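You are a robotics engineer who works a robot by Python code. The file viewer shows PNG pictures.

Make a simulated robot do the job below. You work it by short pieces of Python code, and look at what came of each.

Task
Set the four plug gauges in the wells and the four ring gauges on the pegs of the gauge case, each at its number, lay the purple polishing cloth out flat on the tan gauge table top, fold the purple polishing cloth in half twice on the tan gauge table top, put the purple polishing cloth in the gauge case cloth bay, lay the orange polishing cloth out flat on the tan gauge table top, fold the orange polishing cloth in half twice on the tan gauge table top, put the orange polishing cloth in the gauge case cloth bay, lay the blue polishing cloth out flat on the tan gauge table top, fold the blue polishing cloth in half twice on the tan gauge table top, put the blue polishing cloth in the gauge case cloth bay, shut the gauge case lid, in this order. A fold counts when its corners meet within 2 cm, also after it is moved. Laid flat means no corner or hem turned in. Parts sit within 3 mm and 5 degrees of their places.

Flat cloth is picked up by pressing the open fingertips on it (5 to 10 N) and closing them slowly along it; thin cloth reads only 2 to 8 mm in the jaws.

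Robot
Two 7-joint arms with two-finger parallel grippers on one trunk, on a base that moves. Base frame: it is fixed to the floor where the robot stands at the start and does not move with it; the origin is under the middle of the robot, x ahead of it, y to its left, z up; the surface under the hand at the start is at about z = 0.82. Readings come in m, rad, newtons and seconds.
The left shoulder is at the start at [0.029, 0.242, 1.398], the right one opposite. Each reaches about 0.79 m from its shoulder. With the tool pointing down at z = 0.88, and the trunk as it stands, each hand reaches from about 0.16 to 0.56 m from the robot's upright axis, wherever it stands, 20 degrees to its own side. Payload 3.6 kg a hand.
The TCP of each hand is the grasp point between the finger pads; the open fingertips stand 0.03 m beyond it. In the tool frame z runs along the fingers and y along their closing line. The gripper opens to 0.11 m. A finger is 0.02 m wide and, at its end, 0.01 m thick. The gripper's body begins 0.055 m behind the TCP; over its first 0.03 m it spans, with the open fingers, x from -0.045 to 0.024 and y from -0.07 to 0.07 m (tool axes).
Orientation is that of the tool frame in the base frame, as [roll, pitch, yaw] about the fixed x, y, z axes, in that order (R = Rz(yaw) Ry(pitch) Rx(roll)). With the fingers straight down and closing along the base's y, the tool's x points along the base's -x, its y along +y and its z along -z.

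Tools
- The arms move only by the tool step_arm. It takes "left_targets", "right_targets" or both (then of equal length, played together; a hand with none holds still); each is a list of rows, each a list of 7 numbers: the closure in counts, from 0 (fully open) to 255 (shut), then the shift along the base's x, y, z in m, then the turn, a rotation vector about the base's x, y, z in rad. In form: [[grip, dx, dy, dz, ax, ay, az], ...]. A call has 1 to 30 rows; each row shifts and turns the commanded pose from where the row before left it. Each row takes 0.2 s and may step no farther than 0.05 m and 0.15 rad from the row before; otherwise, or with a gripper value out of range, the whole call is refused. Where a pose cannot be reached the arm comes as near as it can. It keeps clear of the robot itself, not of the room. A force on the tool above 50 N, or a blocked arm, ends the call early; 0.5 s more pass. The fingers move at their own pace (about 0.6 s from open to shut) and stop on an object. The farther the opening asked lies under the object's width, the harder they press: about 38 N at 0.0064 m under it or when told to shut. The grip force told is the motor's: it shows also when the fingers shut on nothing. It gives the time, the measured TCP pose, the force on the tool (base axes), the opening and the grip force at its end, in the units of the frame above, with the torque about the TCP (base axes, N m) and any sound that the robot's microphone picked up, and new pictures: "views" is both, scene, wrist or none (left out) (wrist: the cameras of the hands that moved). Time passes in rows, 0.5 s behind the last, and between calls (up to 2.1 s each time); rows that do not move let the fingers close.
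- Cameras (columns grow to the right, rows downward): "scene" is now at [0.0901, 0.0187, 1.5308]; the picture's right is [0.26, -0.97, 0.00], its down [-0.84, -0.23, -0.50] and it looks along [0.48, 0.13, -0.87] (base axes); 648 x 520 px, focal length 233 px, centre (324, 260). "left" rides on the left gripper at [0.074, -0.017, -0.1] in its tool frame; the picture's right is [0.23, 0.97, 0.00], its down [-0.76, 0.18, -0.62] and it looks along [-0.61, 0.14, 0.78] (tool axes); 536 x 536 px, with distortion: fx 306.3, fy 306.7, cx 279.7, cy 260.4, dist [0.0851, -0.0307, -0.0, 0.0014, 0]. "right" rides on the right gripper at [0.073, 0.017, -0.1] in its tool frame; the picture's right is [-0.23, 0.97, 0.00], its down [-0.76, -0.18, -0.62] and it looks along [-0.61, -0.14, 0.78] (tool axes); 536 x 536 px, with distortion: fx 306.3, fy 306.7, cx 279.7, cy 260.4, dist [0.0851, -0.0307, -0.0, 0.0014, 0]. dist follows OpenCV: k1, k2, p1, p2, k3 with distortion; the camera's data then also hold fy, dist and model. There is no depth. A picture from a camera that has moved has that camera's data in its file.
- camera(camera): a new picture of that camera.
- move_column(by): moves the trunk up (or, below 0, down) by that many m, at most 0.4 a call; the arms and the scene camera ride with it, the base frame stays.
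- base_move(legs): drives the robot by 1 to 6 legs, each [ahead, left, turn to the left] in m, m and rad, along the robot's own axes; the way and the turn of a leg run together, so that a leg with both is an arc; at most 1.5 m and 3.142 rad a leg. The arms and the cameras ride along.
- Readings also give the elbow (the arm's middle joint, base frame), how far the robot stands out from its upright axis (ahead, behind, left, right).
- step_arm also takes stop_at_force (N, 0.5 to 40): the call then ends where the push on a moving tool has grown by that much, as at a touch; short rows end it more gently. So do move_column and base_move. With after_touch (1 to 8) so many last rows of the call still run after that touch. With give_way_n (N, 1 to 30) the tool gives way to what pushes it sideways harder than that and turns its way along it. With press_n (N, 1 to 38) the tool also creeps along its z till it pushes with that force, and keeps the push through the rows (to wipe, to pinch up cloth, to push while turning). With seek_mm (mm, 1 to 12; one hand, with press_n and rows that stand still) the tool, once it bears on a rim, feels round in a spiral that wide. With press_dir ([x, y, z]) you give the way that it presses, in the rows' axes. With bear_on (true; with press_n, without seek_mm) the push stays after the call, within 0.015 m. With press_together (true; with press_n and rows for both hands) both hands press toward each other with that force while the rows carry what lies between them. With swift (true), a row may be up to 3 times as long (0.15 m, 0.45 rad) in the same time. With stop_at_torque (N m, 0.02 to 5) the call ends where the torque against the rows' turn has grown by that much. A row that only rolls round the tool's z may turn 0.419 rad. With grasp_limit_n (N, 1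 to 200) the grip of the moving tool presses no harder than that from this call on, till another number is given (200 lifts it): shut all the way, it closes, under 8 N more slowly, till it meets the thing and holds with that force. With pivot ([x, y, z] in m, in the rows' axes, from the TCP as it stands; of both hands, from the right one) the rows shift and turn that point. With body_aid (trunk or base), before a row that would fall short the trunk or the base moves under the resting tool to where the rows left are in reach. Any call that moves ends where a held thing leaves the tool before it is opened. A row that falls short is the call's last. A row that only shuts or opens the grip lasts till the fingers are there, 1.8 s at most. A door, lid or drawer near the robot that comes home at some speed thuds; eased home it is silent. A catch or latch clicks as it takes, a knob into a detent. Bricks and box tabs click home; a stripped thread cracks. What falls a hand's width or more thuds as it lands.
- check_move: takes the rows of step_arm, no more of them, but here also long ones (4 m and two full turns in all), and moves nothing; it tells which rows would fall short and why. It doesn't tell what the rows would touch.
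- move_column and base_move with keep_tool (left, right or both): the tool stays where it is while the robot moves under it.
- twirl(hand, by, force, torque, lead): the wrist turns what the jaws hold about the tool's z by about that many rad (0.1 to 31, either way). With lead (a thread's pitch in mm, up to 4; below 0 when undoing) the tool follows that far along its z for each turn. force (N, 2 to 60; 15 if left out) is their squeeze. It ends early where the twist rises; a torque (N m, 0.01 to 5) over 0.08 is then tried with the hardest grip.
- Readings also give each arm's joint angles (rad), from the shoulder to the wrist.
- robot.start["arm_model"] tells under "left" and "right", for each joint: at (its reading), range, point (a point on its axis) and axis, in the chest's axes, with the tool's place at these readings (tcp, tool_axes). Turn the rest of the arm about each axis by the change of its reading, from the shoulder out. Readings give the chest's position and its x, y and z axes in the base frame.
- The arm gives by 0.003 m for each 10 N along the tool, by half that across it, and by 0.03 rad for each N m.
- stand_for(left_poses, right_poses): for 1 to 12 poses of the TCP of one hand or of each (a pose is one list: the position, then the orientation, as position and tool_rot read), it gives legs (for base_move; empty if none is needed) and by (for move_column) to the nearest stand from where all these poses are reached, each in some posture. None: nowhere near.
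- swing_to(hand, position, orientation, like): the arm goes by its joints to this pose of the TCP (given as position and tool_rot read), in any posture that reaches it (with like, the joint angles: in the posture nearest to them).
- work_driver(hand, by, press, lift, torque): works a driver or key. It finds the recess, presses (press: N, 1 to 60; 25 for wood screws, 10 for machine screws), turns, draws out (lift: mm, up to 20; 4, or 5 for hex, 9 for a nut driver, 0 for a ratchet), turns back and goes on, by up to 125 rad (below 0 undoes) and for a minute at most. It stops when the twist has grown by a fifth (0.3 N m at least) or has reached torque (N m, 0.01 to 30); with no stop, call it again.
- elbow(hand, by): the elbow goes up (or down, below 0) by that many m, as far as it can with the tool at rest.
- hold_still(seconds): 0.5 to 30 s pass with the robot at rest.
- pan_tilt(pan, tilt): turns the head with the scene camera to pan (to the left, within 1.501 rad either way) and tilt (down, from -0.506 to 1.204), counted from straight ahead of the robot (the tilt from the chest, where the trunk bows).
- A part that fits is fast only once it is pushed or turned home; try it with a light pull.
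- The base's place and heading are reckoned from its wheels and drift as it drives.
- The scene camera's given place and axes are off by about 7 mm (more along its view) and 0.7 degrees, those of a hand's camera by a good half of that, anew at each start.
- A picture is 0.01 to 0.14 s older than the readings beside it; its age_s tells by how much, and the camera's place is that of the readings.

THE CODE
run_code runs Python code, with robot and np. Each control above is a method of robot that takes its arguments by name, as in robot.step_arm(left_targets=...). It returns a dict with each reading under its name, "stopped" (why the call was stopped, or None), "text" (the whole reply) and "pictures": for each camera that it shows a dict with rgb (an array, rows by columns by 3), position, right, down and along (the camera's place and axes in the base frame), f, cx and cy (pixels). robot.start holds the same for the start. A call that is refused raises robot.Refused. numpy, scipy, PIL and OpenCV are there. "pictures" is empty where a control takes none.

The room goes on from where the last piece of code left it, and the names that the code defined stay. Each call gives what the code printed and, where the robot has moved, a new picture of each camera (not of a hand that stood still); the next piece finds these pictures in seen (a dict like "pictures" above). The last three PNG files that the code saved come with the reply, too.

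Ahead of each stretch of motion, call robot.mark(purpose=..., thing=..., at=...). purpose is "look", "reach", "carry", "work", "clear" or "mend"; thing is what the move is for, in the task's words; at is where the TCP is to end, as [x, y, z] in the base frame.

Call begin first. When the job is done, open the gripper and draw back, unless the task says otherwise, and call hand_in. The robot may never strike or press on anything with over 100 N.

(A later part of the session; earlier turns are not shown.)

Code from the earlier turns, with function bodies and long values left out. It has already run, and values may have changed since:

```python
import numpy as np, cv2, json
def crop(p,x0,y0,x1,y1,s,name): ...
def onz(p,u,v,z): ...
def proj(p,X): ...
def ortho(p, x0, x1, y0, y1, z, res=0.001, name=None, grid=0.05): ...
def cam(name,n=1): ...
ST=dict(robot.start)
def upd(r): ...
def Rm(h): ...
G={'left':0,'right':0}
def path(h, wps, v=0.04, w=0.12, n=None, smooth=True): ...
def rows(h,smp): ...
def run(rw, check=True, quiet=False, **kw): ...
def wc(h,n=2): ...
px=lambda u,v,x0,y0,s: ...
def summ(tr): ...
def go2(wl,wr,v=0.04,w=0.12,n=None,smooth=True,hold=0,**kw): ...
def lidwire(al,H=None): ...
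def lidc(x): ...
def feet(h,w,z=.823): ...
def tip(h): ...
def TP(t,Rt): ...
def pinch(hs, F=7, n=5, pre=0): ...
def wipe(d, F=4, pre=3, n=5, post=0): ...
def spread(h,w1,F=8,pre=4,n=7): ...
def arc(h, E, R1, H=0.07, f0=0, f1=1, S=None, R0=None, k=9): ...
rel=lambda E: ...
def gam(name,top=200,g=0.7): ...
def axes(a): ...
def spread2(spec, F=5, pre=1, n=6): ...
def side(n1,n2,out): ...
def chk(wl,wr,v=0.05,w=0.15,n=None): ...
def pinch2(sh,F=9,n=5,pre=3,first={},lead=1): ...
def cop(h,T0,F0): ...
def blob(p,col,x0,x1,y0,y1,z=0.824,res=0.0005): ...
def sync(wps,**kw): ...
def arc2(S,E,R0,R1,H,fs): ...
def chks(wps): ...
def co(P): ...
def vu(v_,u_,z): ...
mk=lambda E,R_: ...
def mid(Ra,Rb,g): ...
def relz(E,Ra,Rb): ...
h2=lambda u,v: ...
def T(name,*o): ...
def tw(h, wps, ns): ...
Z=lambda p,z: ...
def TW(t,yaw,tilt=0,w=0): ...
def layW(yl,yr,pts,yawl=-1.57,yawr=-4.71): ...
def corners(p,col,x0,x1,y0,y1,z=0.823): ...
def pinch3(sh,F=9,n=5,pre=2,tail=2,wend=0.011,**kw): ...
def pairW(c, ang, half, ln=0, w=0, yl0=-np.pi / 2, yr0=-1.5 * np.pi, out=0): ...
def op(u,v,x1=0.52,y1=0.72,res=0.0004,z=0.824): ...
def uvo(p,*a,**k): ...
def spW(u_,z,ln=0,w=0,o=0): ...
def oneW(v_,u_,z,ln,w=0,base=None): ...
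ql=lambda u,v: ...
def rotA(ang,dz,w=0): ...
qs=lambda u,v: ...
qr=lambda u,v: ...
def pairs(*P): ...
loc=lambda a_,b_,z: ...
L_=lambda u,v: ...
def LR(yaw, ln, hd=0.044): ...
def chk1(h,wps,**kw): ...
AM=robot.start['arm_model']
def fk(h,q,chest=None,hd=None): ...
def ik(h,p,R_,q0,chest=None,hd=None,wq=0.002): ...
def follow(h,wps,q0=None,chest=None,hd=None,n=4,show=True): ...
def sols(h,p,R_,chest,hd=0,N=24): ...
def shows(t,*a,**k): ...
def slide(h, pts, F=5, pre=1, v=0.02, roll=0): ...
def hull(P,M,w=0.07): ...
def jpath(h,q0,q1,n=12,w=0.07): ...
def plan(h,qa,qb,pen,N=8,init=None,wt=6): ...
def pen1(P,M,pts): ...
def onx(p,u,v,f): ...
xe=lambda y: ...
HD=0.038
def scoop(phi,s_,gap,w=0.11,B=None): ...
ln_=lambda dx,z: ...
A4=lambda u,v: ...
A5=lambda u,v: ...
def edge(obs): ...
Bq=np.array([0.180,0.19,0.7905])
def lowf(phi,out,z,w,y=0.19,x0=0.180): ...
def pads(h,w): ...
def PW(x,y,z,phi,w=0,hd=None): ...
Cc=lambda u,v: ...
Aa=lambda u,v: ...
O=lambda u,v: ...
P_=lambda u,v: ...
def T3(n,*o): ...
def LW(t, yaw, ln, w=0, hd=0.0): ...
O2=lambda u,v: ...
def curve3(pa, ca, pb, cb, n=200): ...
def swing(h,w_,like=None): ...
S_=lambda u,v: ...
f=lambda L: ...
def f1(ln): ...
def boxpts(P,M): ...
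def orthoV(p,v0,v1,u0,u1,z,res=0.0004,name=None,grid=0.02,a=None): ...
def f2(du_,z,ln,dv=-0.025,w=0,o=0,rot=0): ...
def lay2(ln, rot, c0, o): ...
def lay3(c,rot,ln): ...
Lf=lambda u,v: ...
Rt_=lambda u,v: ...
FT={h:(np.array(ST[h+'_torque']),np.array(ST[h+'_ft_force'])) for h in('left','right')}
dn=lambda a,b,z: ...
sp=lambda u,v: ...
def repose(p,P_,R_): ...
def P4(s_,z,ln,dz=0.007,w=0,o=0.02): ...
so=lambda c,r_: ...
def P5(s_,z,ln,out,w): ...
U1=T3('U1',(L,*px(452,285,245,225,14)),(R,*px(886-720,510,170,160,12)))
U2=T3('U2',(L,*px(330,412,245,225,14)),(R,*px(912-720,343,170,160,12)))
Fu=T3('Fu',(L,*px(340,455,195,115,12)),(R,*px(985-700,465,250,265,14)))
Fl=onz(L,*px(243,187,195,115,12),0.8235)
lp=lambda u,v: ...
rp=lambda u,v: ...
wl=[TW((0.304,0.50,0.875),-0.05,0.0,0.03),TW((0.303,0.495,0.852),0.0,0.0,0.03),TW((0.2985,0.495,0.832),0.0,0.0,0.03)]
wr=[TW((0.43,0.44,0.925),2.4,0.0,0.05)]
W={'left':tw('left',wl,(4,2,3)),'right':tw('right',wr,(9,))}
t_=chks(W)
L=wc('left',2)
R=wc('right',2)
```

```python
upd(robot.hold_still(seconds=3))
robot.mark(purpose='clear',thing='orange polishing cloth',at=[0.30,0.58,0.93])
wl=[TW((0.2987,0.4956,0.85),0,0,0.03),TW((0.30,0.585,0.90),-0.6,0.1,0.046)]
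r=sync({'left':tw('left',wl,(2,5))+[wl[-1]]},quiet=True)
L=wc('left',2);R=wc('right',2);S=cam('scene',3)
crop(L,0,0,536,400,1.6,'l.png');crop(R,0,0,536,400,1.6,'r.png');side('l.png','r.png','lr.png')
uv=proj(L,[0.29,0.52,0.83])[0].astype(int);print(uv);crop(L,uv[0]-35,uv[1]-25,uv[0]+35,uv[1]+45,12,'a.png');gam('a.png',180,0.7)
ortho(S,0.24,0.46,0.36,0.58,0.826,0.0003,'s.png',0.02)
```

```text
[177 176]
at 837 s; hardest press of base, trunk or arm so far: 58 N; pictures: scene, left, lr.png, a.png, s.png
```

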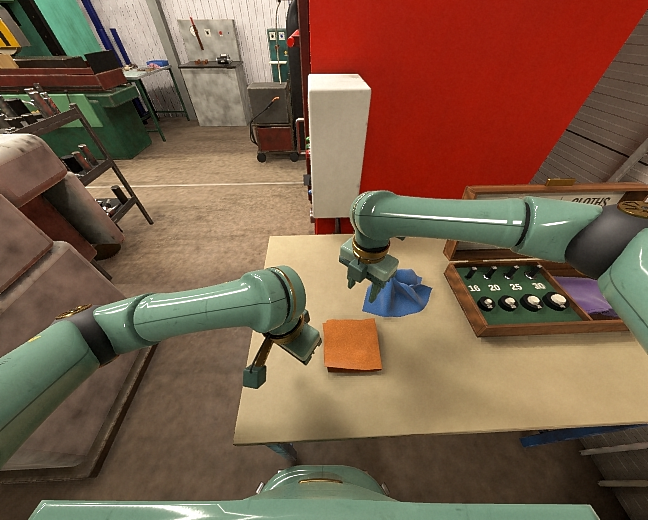

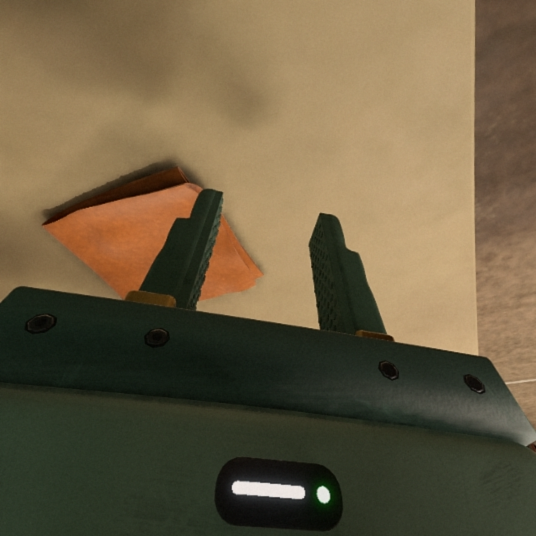

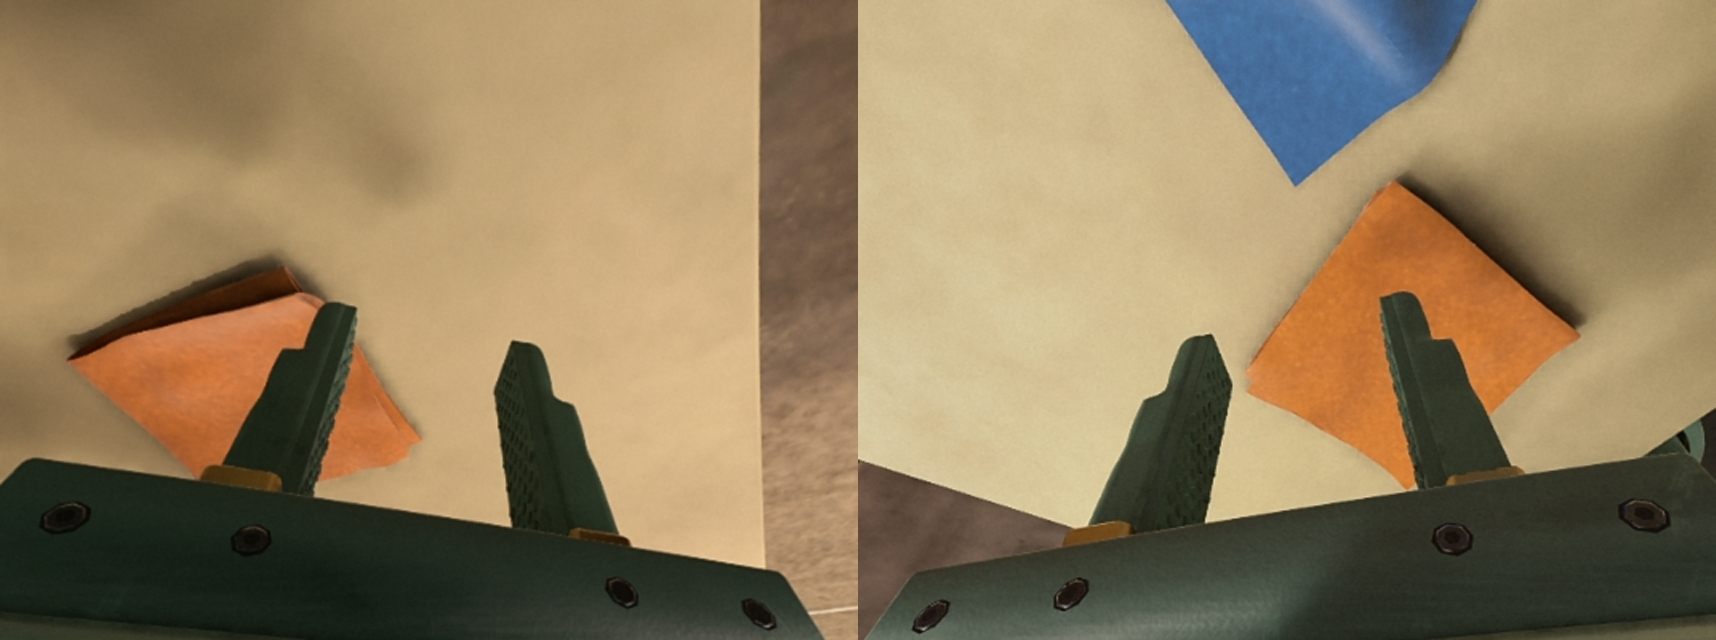

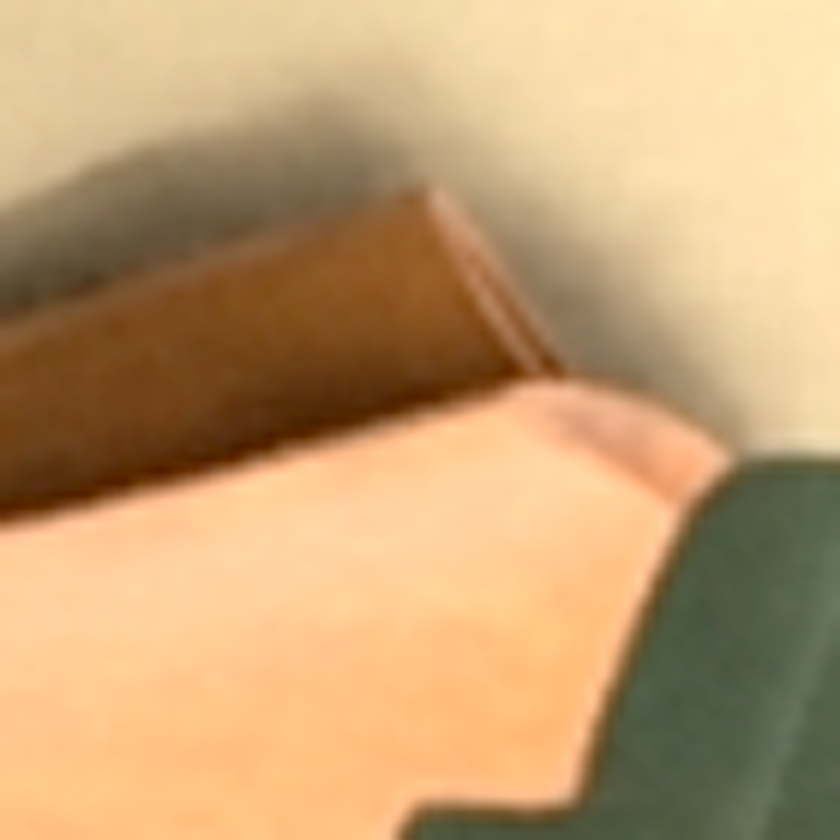

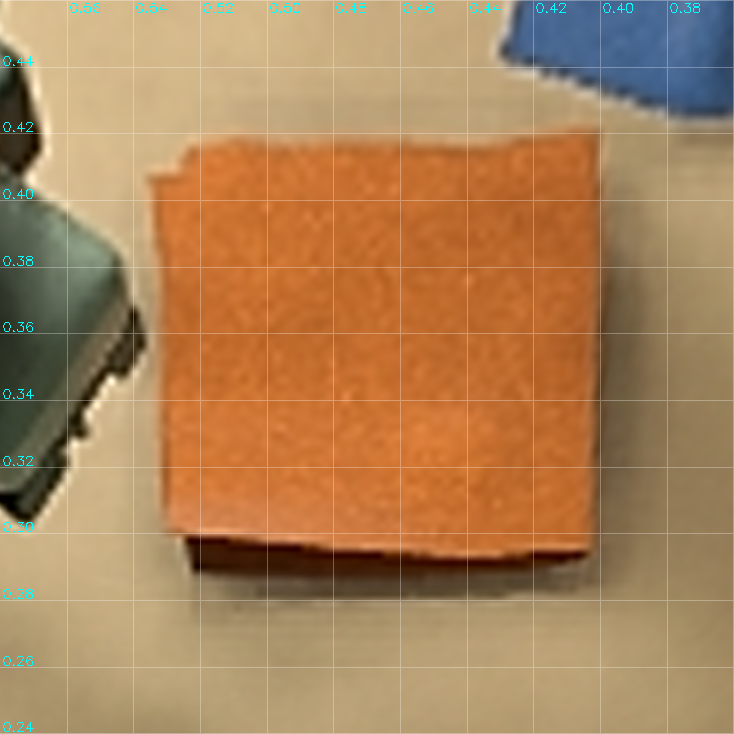

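```python
so=lambda c,r_:(S,*proj(S,[0.46-r_*0.0003,0.58-c*0.0003,0.826])[0])
la=lambda u,v:(L,*px(u,v,uv[0]-35,uv[1]-25,12))
rp=lambda u,v:(R,*px(u-858,v,0,0,1.6))
Fu=T3('Fu',la(520,385),rp(1409,491));T3('Fu s',la(520,385),so(168,532))
Fl=onz(*la(432,185),0.8235);print(Fl,onz(*so(193,572),0.8235),np.linalg.norm(Fu-Fl),np.linalg.norm((Fu-Fl)[:2]))
```

```text
Fu [0.2907 0.5285 0.8424] [0.0001, 0.0001]
Fu s [0.2919 0.5295 0.8443] [0.0018, 0.0018]
[0.286  0.5207 0.8235] [0.2892 0.5221 0.8235] 0.02093509822173801 0.009059715934478765
at 837 s; hardest press of base, trunk or arm so far: 58 N; pictures: none, as the robot has not moved
```

```python
robot.mark(purpose='work',thing='orange polishing cloth',at=[0.315,0.512,0.856])
wl=[TW((0.30,0.68,0.93),-1.1,0.25,0.046)]
wr=[TW((0.345,0.50,0.885),1.75,0.0,0.022),TW((0.316,0.512,0.852),1.57,0.0,0.018),TW((0.313,0.512,0.83),1.57,0.0,0.018)]
W={'left':tw('left',wl,(6,))+wl*4,'right':tw('right',wr,(5,2,3))};t_=chks(W);print(t_)
if 'short' not in t_:
    r=sync(W,quiet=True)
    r=run({'right':[[G['right'],0,0,0,0,0,0]]*5},press_n=12)
    L=wc('left',2);R=wc('right',2);print(tip('right'))
    crop(L,100,100,436,330,2.5,'l.png');crop(R,100,100,436,330,2.5,'r.png');side('l.png','r.png','lr.png')
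```

```text
every row is in reach
t 840.2
 left p [0.296, 0.6866, 0.9589] rot [-3.136, 0.25, 2.045] F [-0.3, -0.4, 0.2] w 0.0460 gf 0.0 elbow [0.18 0.98 1.05] q [ 0.8  0.8 -0.9  2.4  1.8 -2.1  0.9]
 right p [0.3124, 0.5121, 0.8561] rot [-3.136, 0.004, -1.576] F [0.9, -0.1, 11.5] w 0.0177 gf 0.0 elbow [0.32 0.24 1.15] q [ 1.5  0.2 -1.9  1.9  1.7 -1.5  0.6]
 >> right joints allow a turn about the tool's z of: [2.443, -3.491]
[0.3126 0.5122 0.8261]
at 840 s; hardest press of base, trunk or arm so far: 58 N; pictures: scene, right, left, lr.png
```

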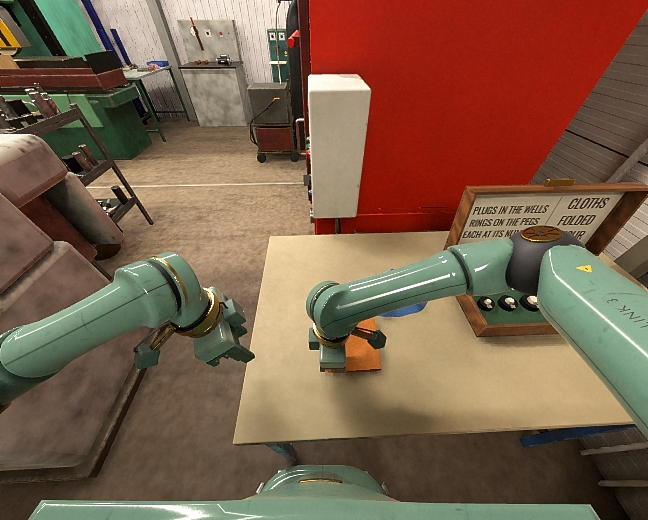

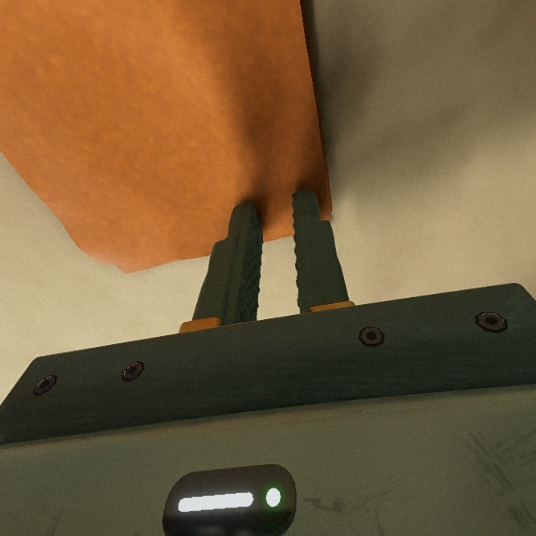

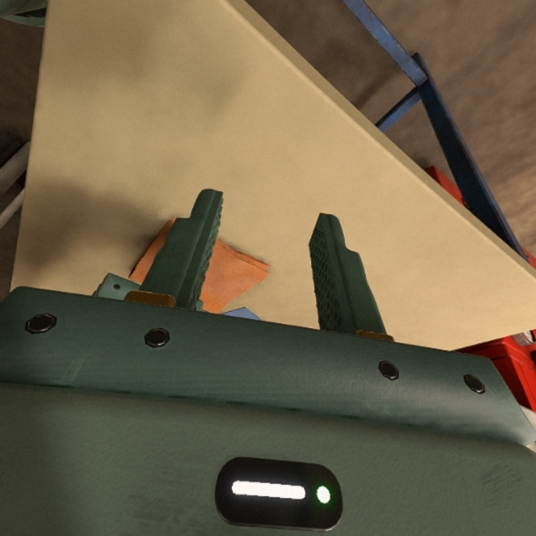

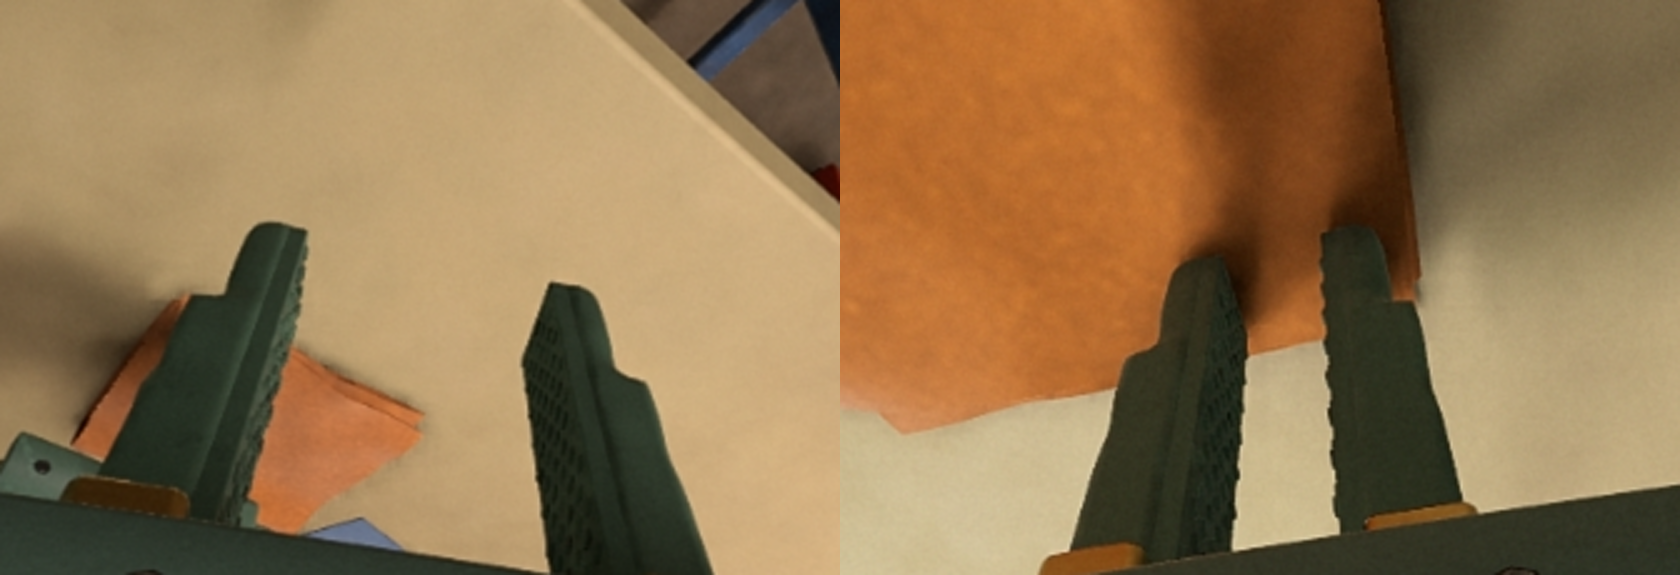

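```python
upd(robot.hold_still(seconds=20))
robot.mark(purpose='reach',thing='orange polishing cloth',at=[0.352,0.468,0.858])
wr=[TW((0.3126,0.512,0.852),1.57,0.0,0.018),TW((0.352,0.468,0.865),1.57,0.0,0.05)]
r=sync({'right':tw('right',wr,(2,4))+[wr[-1]]*2},quiet=True)
L=wc('left',3);R=wc('right',2);S=cam('scene',4)
uv=proj(S,[0.29,0.525,0.83])[0].astype(int);print(uv);crop(S,uv[0]-20,uv[1]-20,uv[0]+20,uv[1]+15,22,'s.png');gam('s.png',220,0.7)
ur_=proj(R,[0.29,0.525,0.83])[0].astype(int);print(ur_);crop(R,ur_[0]-35,ur_[1]-35,ur_[0]+35,ur_[1]+35,12,'r.png');gam('r.png',200,0.7)
ul=proj(L,[0.29,0.525,0.83])[0].astype(int);print(ul);crop(L,ul[0]-30,ul[1]-30,ul[0]+30,ul[1]+30,14,'l.png');gam('l.png',200,0.7)
```

```text
[326 370]
[393 245]
[172 225]
at 862 s; hardest press of base, trunk or arm so far: 58 N; pictures: scene, right, s.png, r.png, l.png
```

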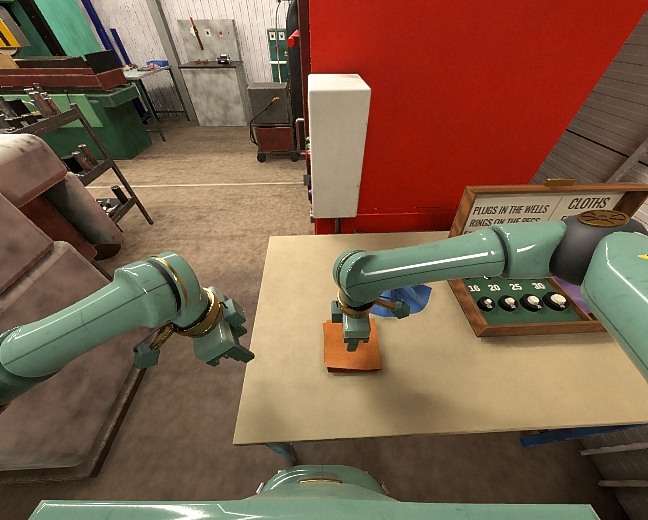

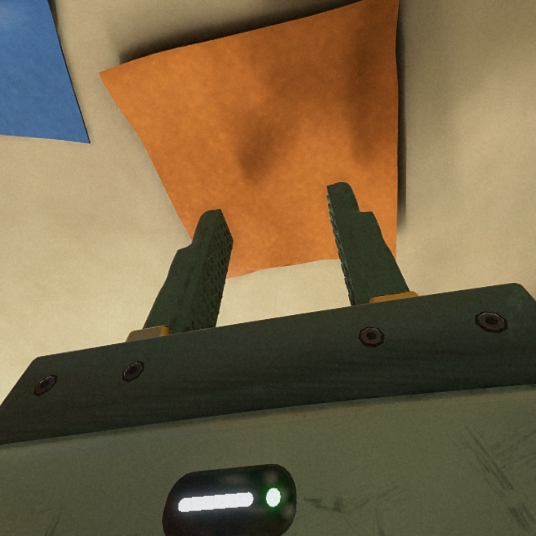

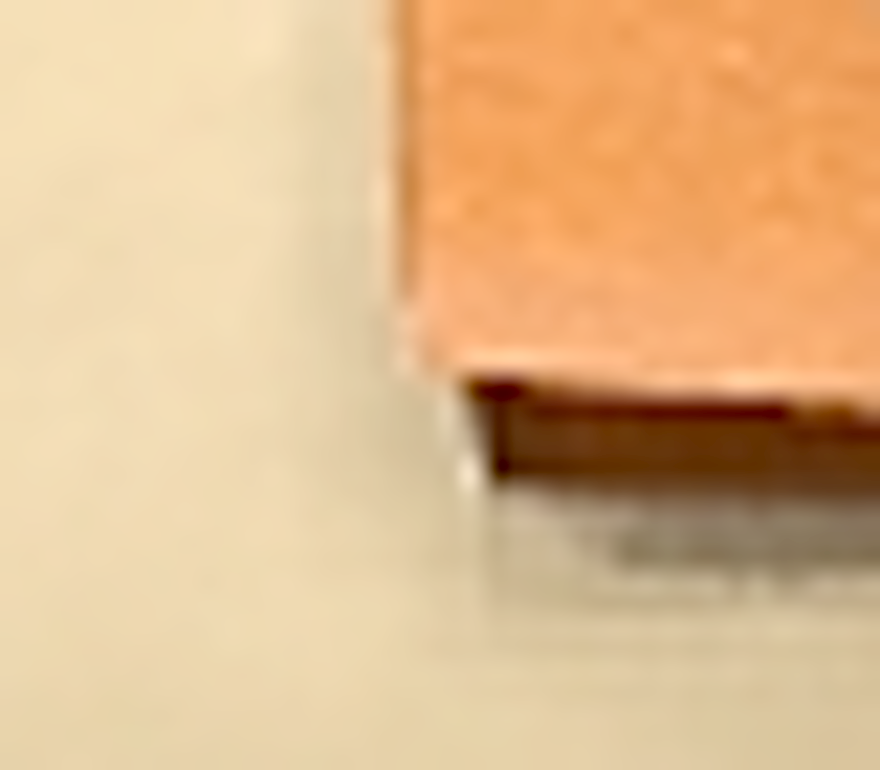

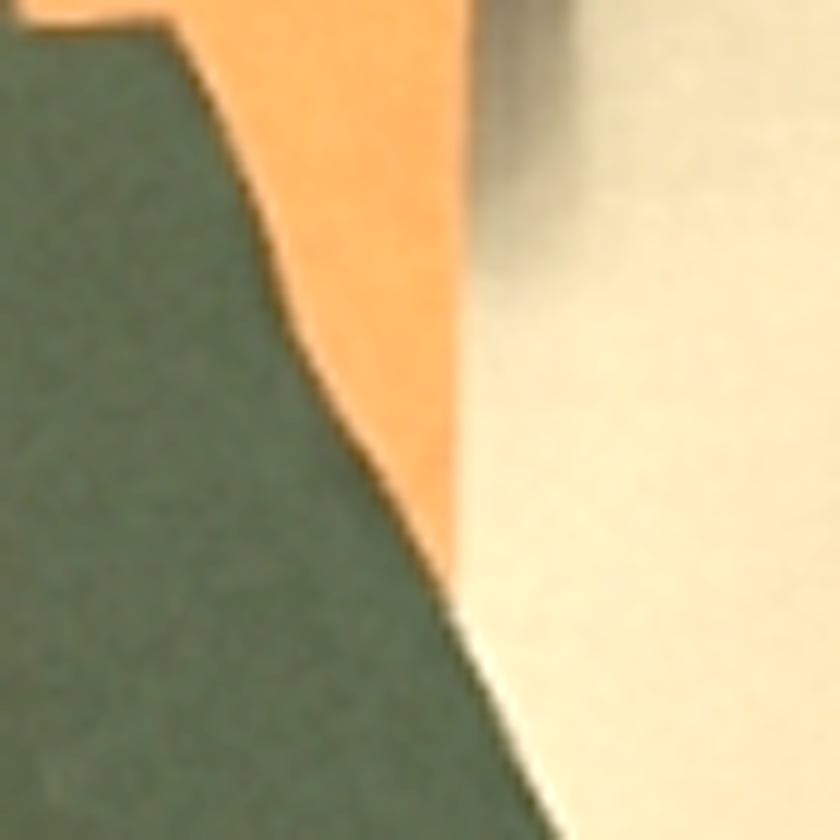

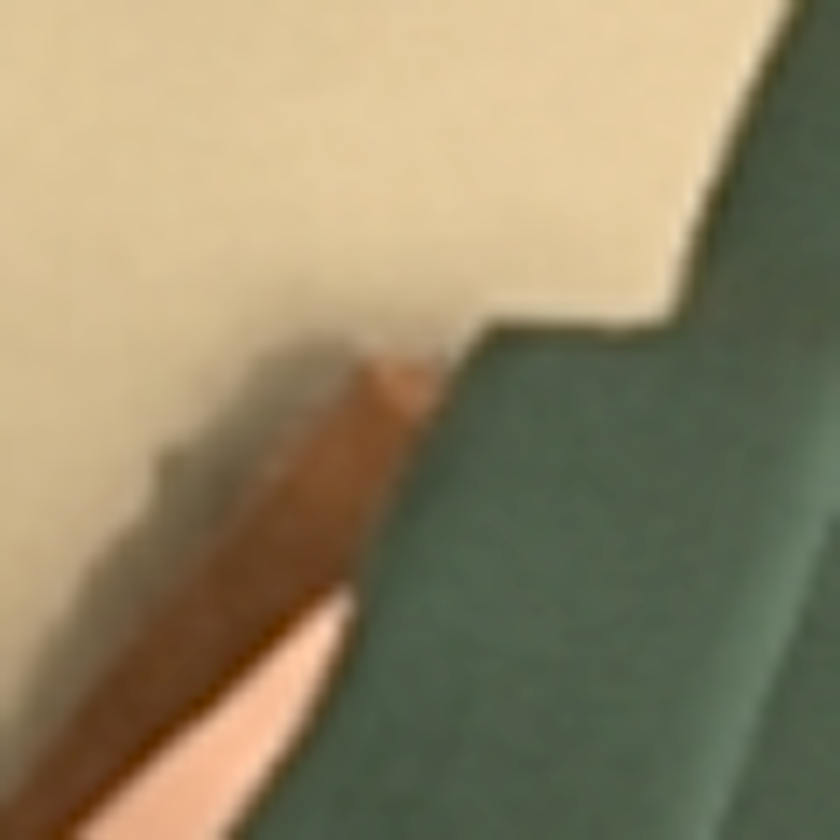

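```python
pts=[(0.325,0.43,0.15),(0.295,0.37,0.5),(0.265,0.28,1.1),(0.24,0.215,1.52),(0.203,0.187,1.59)]
wr=[TW((x,y,0.826),1.57+a,0,0.05) for x,y,a in pts]
print(chk1('right',wr));qE=follow('right',wr)
Rs=LR(-np.pi/2,1.75);shows('scoop start',"right",TP((0.10,0.19,0.80),Rs),Rs,ST['chest position'])
print(HD,Bq,np.array(AM['right']['range']).round(2).T)
```

```text
every row is in reach
    [ 1.37  0.54 -1.77  1.98  1.65 -1.62  0.28] 0.0 elbow [0.28 0.15 1.12]
    [ 1.27  0.77 -1.7   2.16  1.58 -1.68 -0.1 ] 0.0 elbow [0.24 0.09 1.11]
    [ 1.16  1.1  -1.64  2.3   1.49 -1.6  -0.93] 0.0001 elbow [0.16 0.02 1.13]
    [ 1.08  1.35 -1.6   2.34  1.43 -1.46 -1.58] 0.0001 elbow [ 0.09 -0.01  1.16]
    [ 0.98  1.51 -1.59  2.41  1.34 -1.35 -1.74] 0.0002 elbow [ 0.05 -0.02  1.18]
scoop start
     [-0.6   0.88 -1.09  1.46  0.32  2.17  0.3 ] 0.55 [-0.09  0.07  1.03]
     [-0.61  0.87 -1.06  1.46 -1.33 -2.15 -1.33] 0.54 [-0.1   0.07  1.03]
     [ 2.56  2.26  2.02  1.46 -1.28 -2.19 -1.32] 0.3 [-0.09  0.07  1.02]
     [-0.89 -0.13  0.53  1.46 -0.87  1.59  1.64] 0.26 [-0.21  0.31  1.  ]
0.038 [0.18   0.19   0.7905] [[-1.15 -0.4  -2.57  0.03 -2.86 -2.86 -3.  ]
 [ 2.97  2.57  2.57  2.51  2.86  2.86  3.  ]]
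at 862 s; hardest press of base, trunk or arm so far: 58 N; pictures: scene
```

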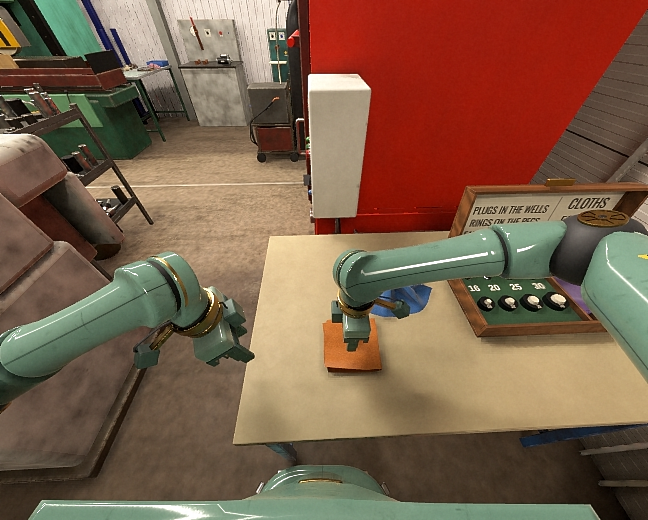

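```python
qB=np.array([-0.61,0.87,-1.06,1.46,-1.33,-2.15,-1.33])
seq=[scoop(0,-0.04,.018),scoop(0,0.032,.014),scoop(0.15,.034,.003),scoop(0.55,.022,.002),scoop(0.66,.003,.002),lowf(0.6,.004,.793,.105),lowf(0.1,.004,.817,.06),lowf(0.1,.004,.82,0.004),PW(0.187,0.19,0.86,.22),PW(0.225,0.187,0.91,.25),PW(0.28,0.14,0.965,.3),PW(0.35,0.03,1.02,.45)]
q1=follow('right',seq,q0=qB)
ch2=np.array(ST['chest position'])+[0.043,-0.17,0];print('after drive')
q2=follow('right',[PW(0.47,-0.19,1.0,.6),PW(0.535,-0.197,0.965,.75),PW(0.537,-0.197,0.94,.78),PW(0.51,-0.197,0.915,.78),PW(0.486,-0.197,0.895,.78),PW(0.467,-0.188,0.86,.78)],q0=q1,chest=ch2,hd=0)
Q=plan('right',ik('right',*TW((0.203,0.187,0.875),3.16)[:2],qE)[0],qB,pen1)
for q in Q:
    P,M,pp=fk('right',q);H=hull(P,M);ov=H[H[:,0]>0.135];print(q.round(2),(P+M.apply([0,0,.03])).round(3),M.apply([0,0,1]).round(2),pp[3].round(2),ov[:,2].min().round(3) if len(ov) else None)
```

```text
[-0.46  1.11 -1.14  1.83 -1.25 -1.92 -1.63] 0.0 elbow [-0.06  0.02  1.07]
    [-0.29  1.14 -1.13  1.9  -1.21 -1.73 -1.75] 0.0 elbow [-0.03  0.02  1.07]
    [-0.27  1.25 -1.16  2.06 -1.1  -1.61 -1.89] 0.0 elbow [-0.02  0.    1.09]
    [-0.16  1.44 -1.19  2.32 -0.72 -1.31 -2.22] 0.0001 elbow [ 0.01 -0.02  1.14]
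    [-0.12  1.52 -1.23  2.41 -0.6  -1.27 -2.29] 0.0002 elbow [ 0.02 -0.02  1.17]
    [-0.13  1.51 -1.28  2.4  -0.7  -1.35 -2.2 ] 0.0002 elbow [ 0.01 -0.02  1.16]
    [-0.26  1.25 -1.31  2.04 -1.11 -1.83 -1.77] 0.0 elbow [-0.02  0.    1.09]
    [-0.26  1.19 -1.3   1.94 -1.13 -1.81 -1.74] 0.0 elbow [-0.03  0.01  1.08]
    [-0.25  1.36 -1.31  2.2  -1.03 -1.73 -1.88] 0.0 elbow [-0.01 -0.01  1.12]
    [-0.19  1.53 -1.27  2.4  -0.92 -1.66 -1.96] 0.0002 elbow [ 0.01 -0.02  1.17]
    [-0.1   1.87 -1.15  2.48 -0.8  -1.47 -1.81] 0.0039 elbow [ 0.04 -0.02  1.28]
    [ 0.11  2.22 -1.05  2.24 -0.99 -0.85 -1.46] 0.0 elbow [0.03 0.02 1.38]
after drive
    [-0.03  2.01 -0.74  1.89 -1.29 -0.26 -1.43] 0.0 elbow [ 0.09 -0.17  1.33]
    [-0.57  1.84 -0.01  1.6  -1.33  0.19 -1.66] 0.0001 elbow [ 0.13 -0.18  1.27]
    [-0.76  1.87  0.11  1.55 -1.21  0.15 -1.74] 0.0001 elbow [ 0.15 -0.18  1.26]
    [-0.7   1.85 -0.04  1.61 -1.21  0.04 -1.71] 0.0 elbow [ 0.14 -0.18  1.26]
    [-0.65  1.83 -0.16  1.65 -1.18 -0.05 -1.71] 0.0 elbow [ 0.13 -0.18  1.26]
    [-0.81  1.79 -0.09  1.66 -0.99 -0.16 -1.89] 0.0001 elbow [ 0.13 -0.19  1.24]
[ 1.05  1.59 -1.48  2.48  1.56 -1.47 -1.77] [0.206 0.185 0.873] [-0.02  0.01 -1.  ] [ 0.04 -0.02  1.2 ] 0.872
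[ 0.94  1.5  -1.32  2.41  1.49 -1.82 -1.66] [0.25  0.12  0.882] [ 0.07 -0.31 -0.95] [ 0.06 -0.02  1.18] 0.868
[ 0.74  1.43 -1.23  2.41  1.22 -2.18 -1.48] [0.277 0.068 0.898] [ 0.25 -0.63 -0.74] [ 0.07 -0.02  1.16] 0.867
[ 0.4   1.37 -1.28  2.41  0.7  -2.51 -1.25] [0.264 0.049 0.909] [ 0.51 -0.78 -0.37] [ 0.05 -0.01  1.13] 0.866
[ 0.03  1.38 -1.35  2.41  0.21 -2.65 -1.1 ] [0.203 0.071 0.912] [ 0.71 -0.68 -0.19] [ 0.02 -0.01  1.12] 0.867
[-0.28  1.27 -1.4   2.21 -0.21 -2.62 -1.11] [0.124 0.1   0.871] [ 0.84 -0.52 -0.17] [-0.03 -0.    1.1 ] None
[-0.42  1.13 -1.31  1.96 -0.6  -2.46 -1.23] [0.101 0.129 0.843] [ 0.93 -0.36 -0.07] [-0.06  0.02  1.07] None
[-0.53  1.   -1.2   1.71 -0.97 -2.3  -1.31] [0.076 0.159 0.817] [ 0.99 -0.17  0.01] [-0.09  0.04  1.05] None
[-0.61  0.87 -1.06  1.46 -1.33 -2.15 -1.33] [0.05  0.189 0.79 ] [1.   0.04 0.06] [-0.12  0.07  1.04] None
at 862 s; hardest press of base, trunk or arm so far: 58 N; pictures: none, as the robot has not moved
```

```python
print(ST['chest axes'])
qB=ik('right',TP((0.10,0.19,0.80),Rs),Rs,qB)[0];print(qB.round(2))
q1=follow('right',seq,q0=qB,show=False);print(q1.round(2))
bay=[PW(0.47,-0.19,1.0,.6),PW(0.535,-0.197,0.965,.75),PW(0.537,-0.197,0.94,.78),PW(0.51,-0.197,0.915,.78),PW(0.486,-0.197,0.895,.78),PW(0.467,-0.188,0.86,.78)]
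q2=follow('right',bay,q0=q1,chest=ch2)
qS=ik('right',*TW((0.203,0.187,0.875),3.16)[:2],qE)[0]
Q=plan('right',qS,qB,pen1)
def showQ(h,Q):
    for q in Q:
        P,M,pp=fk(h,q);H=hull(P,M);ov=H[H[:,0]>0.135];print(q.round(2),(P+M.apply([0,0,.03])).round(3),M.apply([0,0,1]).round(2),pp[3].round(2),ov[:,2].min().round(3) if len(ov) else None)
showQ('right',Q)
qA=ik('right',TP((0.10,0.19,0.80),Rs),Rs,np.array([-0.6,0.88,-1.09,1.46,0.32,2.17,0.3]))[0];print('A',qA.round(2))
```

```text
[[0.9923, -0.0014, -0.1237], [0.0014, 1.0, -0.0002], [0.1237, 0.0, 0.9923]]
[-0.52  0.87 -1.01  1.47 -1.37 -2.12 -1.34]
[ 0.11  2.22 -1.05  2.24 -0.99 -0.85 -1.46]
    [ 0.05  2.04 -0.72  1.89 -1.29 -0.29 -1.38] 0.0 elbow [ 0.09 -0.17  1.33]
    [-0.44  1.83 -0.    1.6  -1.35  0.2  -1.65] 0.0001 elbow [ 0.13 -0.18  1.27]
    [-0.63  1.85  0.13  1.55 -1.27  0.17 -1.71] 0.0 elbow [ 0.14 -0.18  1.26]
    [-0.56  1.84 -0.04  1.61 -1.28  0.05 -1.65] 0.0 elbow [ 0.13 -0.18  1.26]
    [-0.52  1.84 -0.17  1.65 -1.24 -0.06 -1.63] 0.0 elbow [ 0.13 -0.18  1.26]
    [-0.68  1.83 -0.12  1.67 -1.06 -0.2  -1.76] 0.0 elbow [ 0.14 -0.18  1.24]
[ 1.05  1.59 -1.48  2.48  1.56 -1.47 -1.77] [0.206 0.185 0.873] [-0.02  0.01 -1.  ] [ 0.04 -0.02  1.2 ] 0.872
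[ 0.95  1.48 -1.32  2.41  1.49 -1.81 -1.72] [0.254 0.13  0.881] [ 0.08 -0.28 -0.96] [ 0.06 -0.02  1.18] 0.868
[ 0.77  1.39 -1.23  2.41  1.25 -2.16 -1.63] [0.288 0.088 0.896] [ 0.26 -0.58 -0.77] [ 0.07 -0.01  1.15] 0.867
[ 0.47  1.32 -1.24  2.41  0.75 -2.47 -1.53] [0.29  0.071 0.908] [ 0.51 -0.74 -0.43] [ 0.06 -0.01  1.12] 0.867
[ 0.15  1.31 -1.28  2.41  0.24 -2.59 -1.51] [0.249 0.087 0.921] [ 0.71 -0.68 -0.18] [ 0.03 -0.    1.1 ] 0.867
[-0.16  1.27 -1.32  2.3  -0.26 -2.6  -1.45] [0.188 0.115 0.913] [ 0.85 -0.52 -0.03] [-0.01 -0.    1.09] 0.868
[-0.35  1.19 -1.25  2.11 -0.66 -2.54 -1.44] [0.155 0.142 0.912] [ 0.93 -0.34  0.14] [-0.04  0.01  1.08] 0.867
[-0.47  1.03 -1.16  1.79 -1.01 -2.33 -1.42] [0.117 0.166 0.854] [ 0.98 -0.15  0.16] [-0.08  0.03  1.06] None
[-0.52  0.87 -1.01  1.47 -1.37 -2.12 -1.34] [0.1  0.19 0.8 ] [0.98 0.04 0.18] [-0.1   0.07  1.03] None
A [-0.52  0.87 -1.03  1.47  0.32  2.13  0.34]
at 862 s; hardest press of base, trunk or arm so far: 58 N; pictures: none, as the robot has not moved
```

```python
FT['right']=(np.array(ST['right_torque']),np.array(ST['right_ft_force']))
r=sync({'right':tw('right',[TW((0.352,0.468,0.8305),1.57,0,0.05)],(3,))},quiet=True)
r=run({'right':[[G['right'],0,0,0,0,0,0]]*4},press_n=5)
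print(cop('right',*FT['right']),tip('right'))
```

```text
t 864.0
 left p [0.2964, 0.6865, 0.959] rot [-3.136, 0.25, 2.046] F [-0.4, 0.1, 0.0] w 0.0460 gf 0.1 elbow [0.18 0.98 1.05] q [ 0.8  0.8 -0.9  2.4  1.8 -2.1  0.9]
 right p [0.3514, 0.4677, 0.8558] rot [-3.135, 0.003, -1.571] F [0.1, -1.0, 6.3] w 0.0499 gf 0.3 elbow [0.31 0.2  1.15] q [ 1.5  0.4 -1.9  1.8  1.7 -1.5  0.4]
 >> right joints allow a turn about the tool's z of: [2.618, -3.316]
(array([-0.0041, -0.0043]), array([ 0.9, -0.7, -6.5])) [0.3516 0.4678 0.8258]
at 864 s; hardest press of base, trunk or arm so far: 58 N; pictures: scene, right
```

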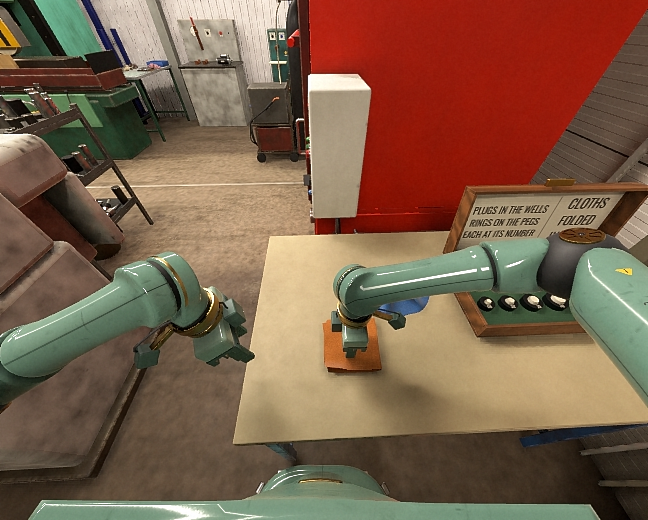

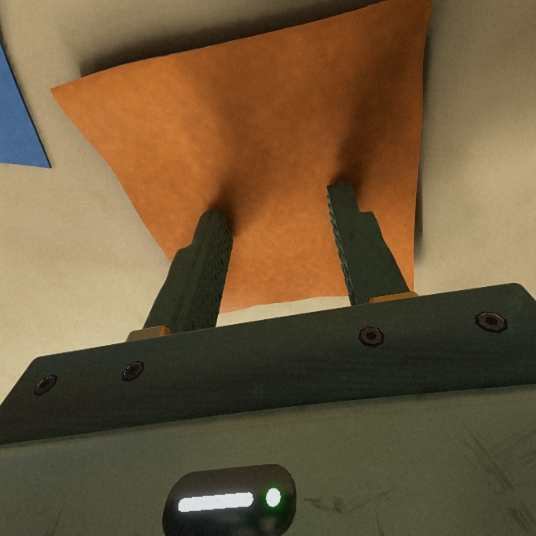

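```python
robot.mark(purpose='carry',thing='orange polishing cloth',at=[0.203,0.187,0.856])
R00=Rm('right')
r=slide('right',pts[:3],F=5,pre=0,v=0.02)
print(cop('right',*FT['right']),tip('right'),ST['right_tool_rot'])
S=cam('scene',3);ortho(S,0.14,0.42,0.14,0.42,0.826,0.0004,'s.png',0.02)
```

```text
(array([-0.0058,  0.0024]), array([-0.2, -1.7, -6.1])) [0.2653 0.2809 0.8249] [-3.133, 0.004, -0.473]
at 867 s; hardest press of base, trunk or arm so far: 58 N; pictures: scene, right, s.png
```

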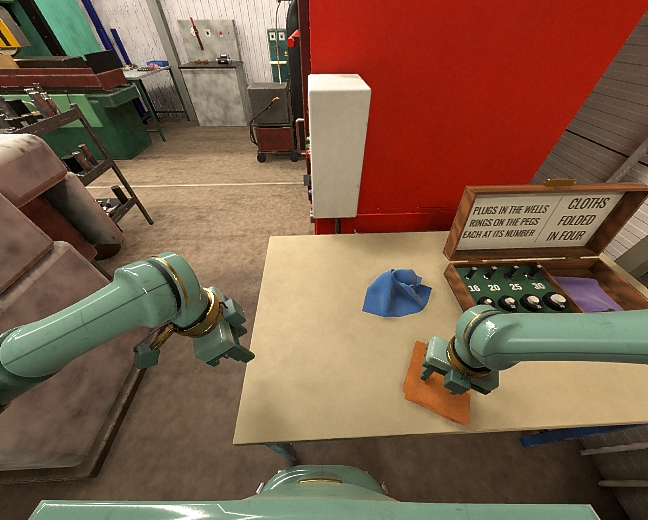

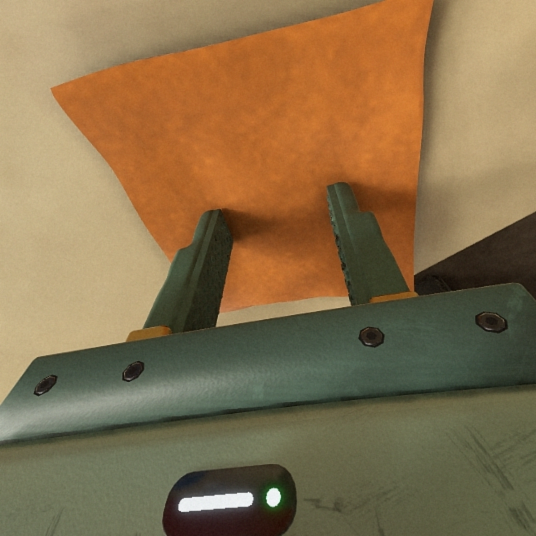

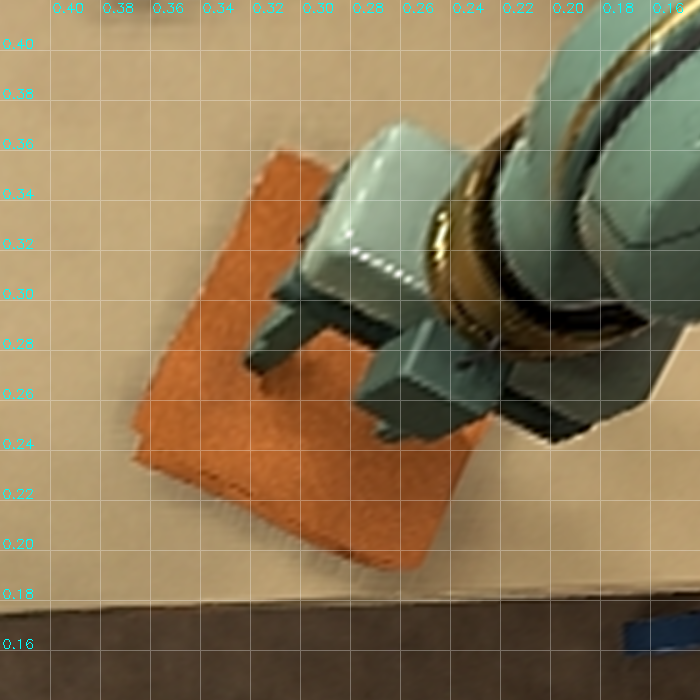

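```python
r=slide('right',[(0.24,0.215,0.42),(0.203,0.187,0.49)],F=5,pre=0,v=0.018)
print(cop('right',*FT['right']),tip('right'),ST['right_tool_rot'],ST['right_joint angles'])
S=cam('scene',3);ortho(S,0.10,0.32,0.08,0.30,0.826,0.0003,'s.png',0.02);R=wc('right',2)
ortho(R,0.10,0.32,0.08,0.30,0.826,0.0003,'r.png',0.02)
```

```text
(array([-0.0082, -0.0052]), array([ 1. , -0.8, -4.9])) [0.2029 0.1865 0.8244] [-3.133, -0.005, 0.018] [1.478, 1.51, -2.108, 2.409, 1.314, -1.292, -1.747]
at 870 s; hardest press of base, trunk or arm so far: 58 N; pictures: scene, right, s.png, r.png
```

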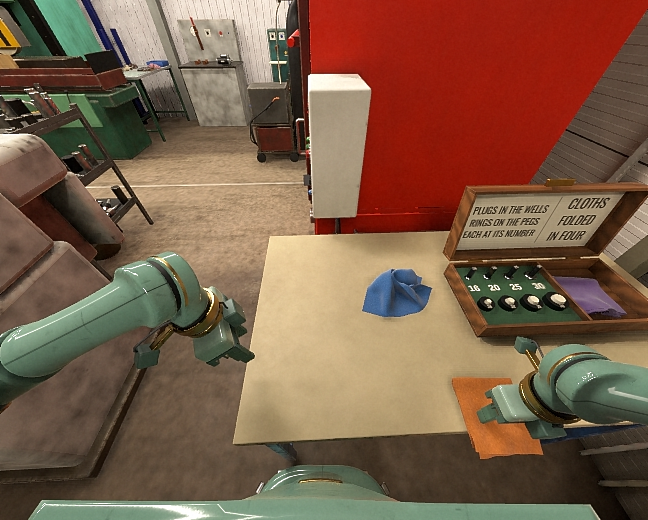

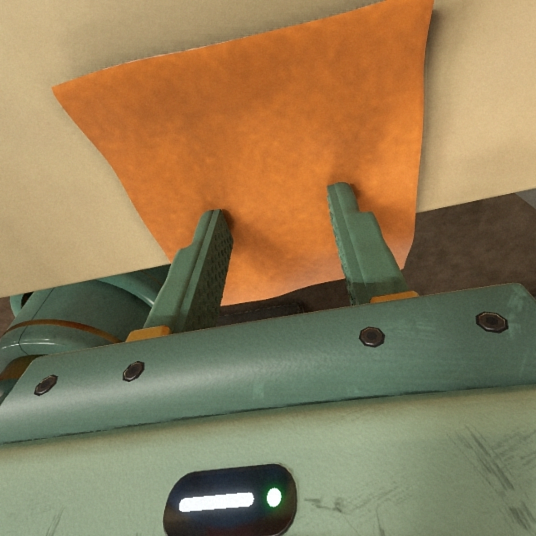

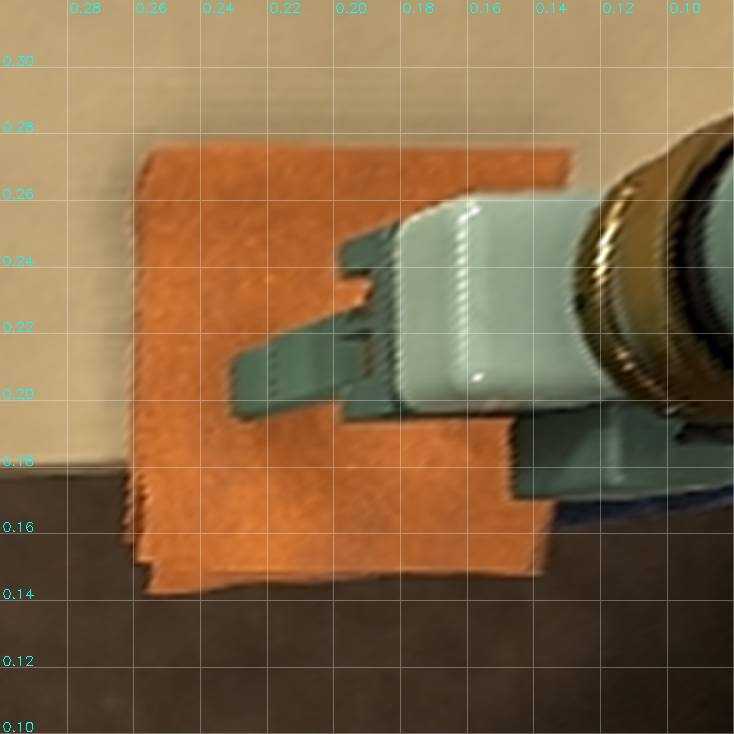

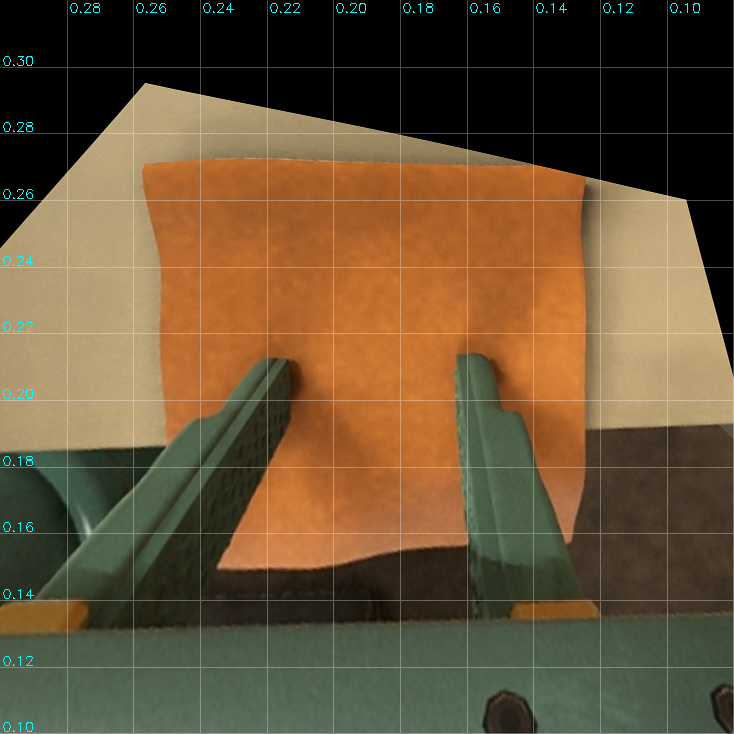

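```python
q0=np.array(ST['right_joint angles']);up=TW(tip('right')+[0,0,0.047],3.16,0,0.05)
qS=ik('right',up[0],up[1],q0)[0]
Q=plan('right',qS,qB,pen1);showQ('right',Q)
wr=[up]+[(*fk('right',q)[:2],w_) for q,w_ in zip(Q[1:],np.linspace(0.05,0.11,8))]
wr[-1]=(TP((0.10,0.19,0.80),Rs),Rs,0.11)
smp=path('right',wr,0.04,0.13);print(len(smp));print(robot.check_move(right_targets=rows('right',smp)[:30])['text'])
```

```text
[ 1.46  1.58 -1.9   2.48  1.54 -1.46 -1.76] [0.205 0.185 0.87 ] [-0.01  0.01 -1.  ] [ 0.04 -0.02  1.2 ] 0.869
[ 1.3   1.48 -1.68  2.41  1.49 -1.79 -1.71] [0.255 0.131 0.881] [ 0.08 -0.29 -0.95] [ 0.07 -0.02  1.19] 0.868
[ 1.06  1.39 -1.54  2.41  1.25 -2.13 -1.6 ] [0.289 0.09  0.896] [ 0.27 -0.58 -0.77] [ 0.08 -0.01  1.16] 0.867
[ 0.72  1.33 -1.5   2.41  0.77 -2.45 -1.49] [0.293 0.071 0.908] [ 0.53 -0.73 -0.44] [ 0.07 -0.01  1.13] 0.867
[ 0.34  1.34 -1.5   2.41  0.26 -2.59 -1.46] [0.252 0.086 0.921] [ 0.73 -0.66 -0.18] [ 0.04 -0.01  1.11] 0.867
[-0.02  1.3  -1.48  2.3  -0.23 -2.62 -1.41] [0.191 0.115 0.913] [ 0.87 -0.49 -0.04] [ 0.  -0.   1.1] 0.868
[-0.26  1.22 -1.36  2.11 -0.63 -2.57 -1.41] [0.157 0.143 0.912] [ 0.94 -0.31  0.13] [-0.03  0.01  1.09] 0.867
[-0.43  1.05 -1.22  1.79 -0.99 -2.35 -1.4 ] [0.117 0.167 0.854] [ 0.98 -0.13  0.16] [-0.07  0.03  1.06] None
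[-0.52  0.87 -1.01  1.47 -1.37 -2.12 -1.34] [0.1  0.19 0.8 ] [0.98 0.04 0.18] [-0.1   0.07  1.03] None
23
every row is in reach
at 870 s; hardest press of base, trunk or arm so far: 58 N; pictures: scene
```

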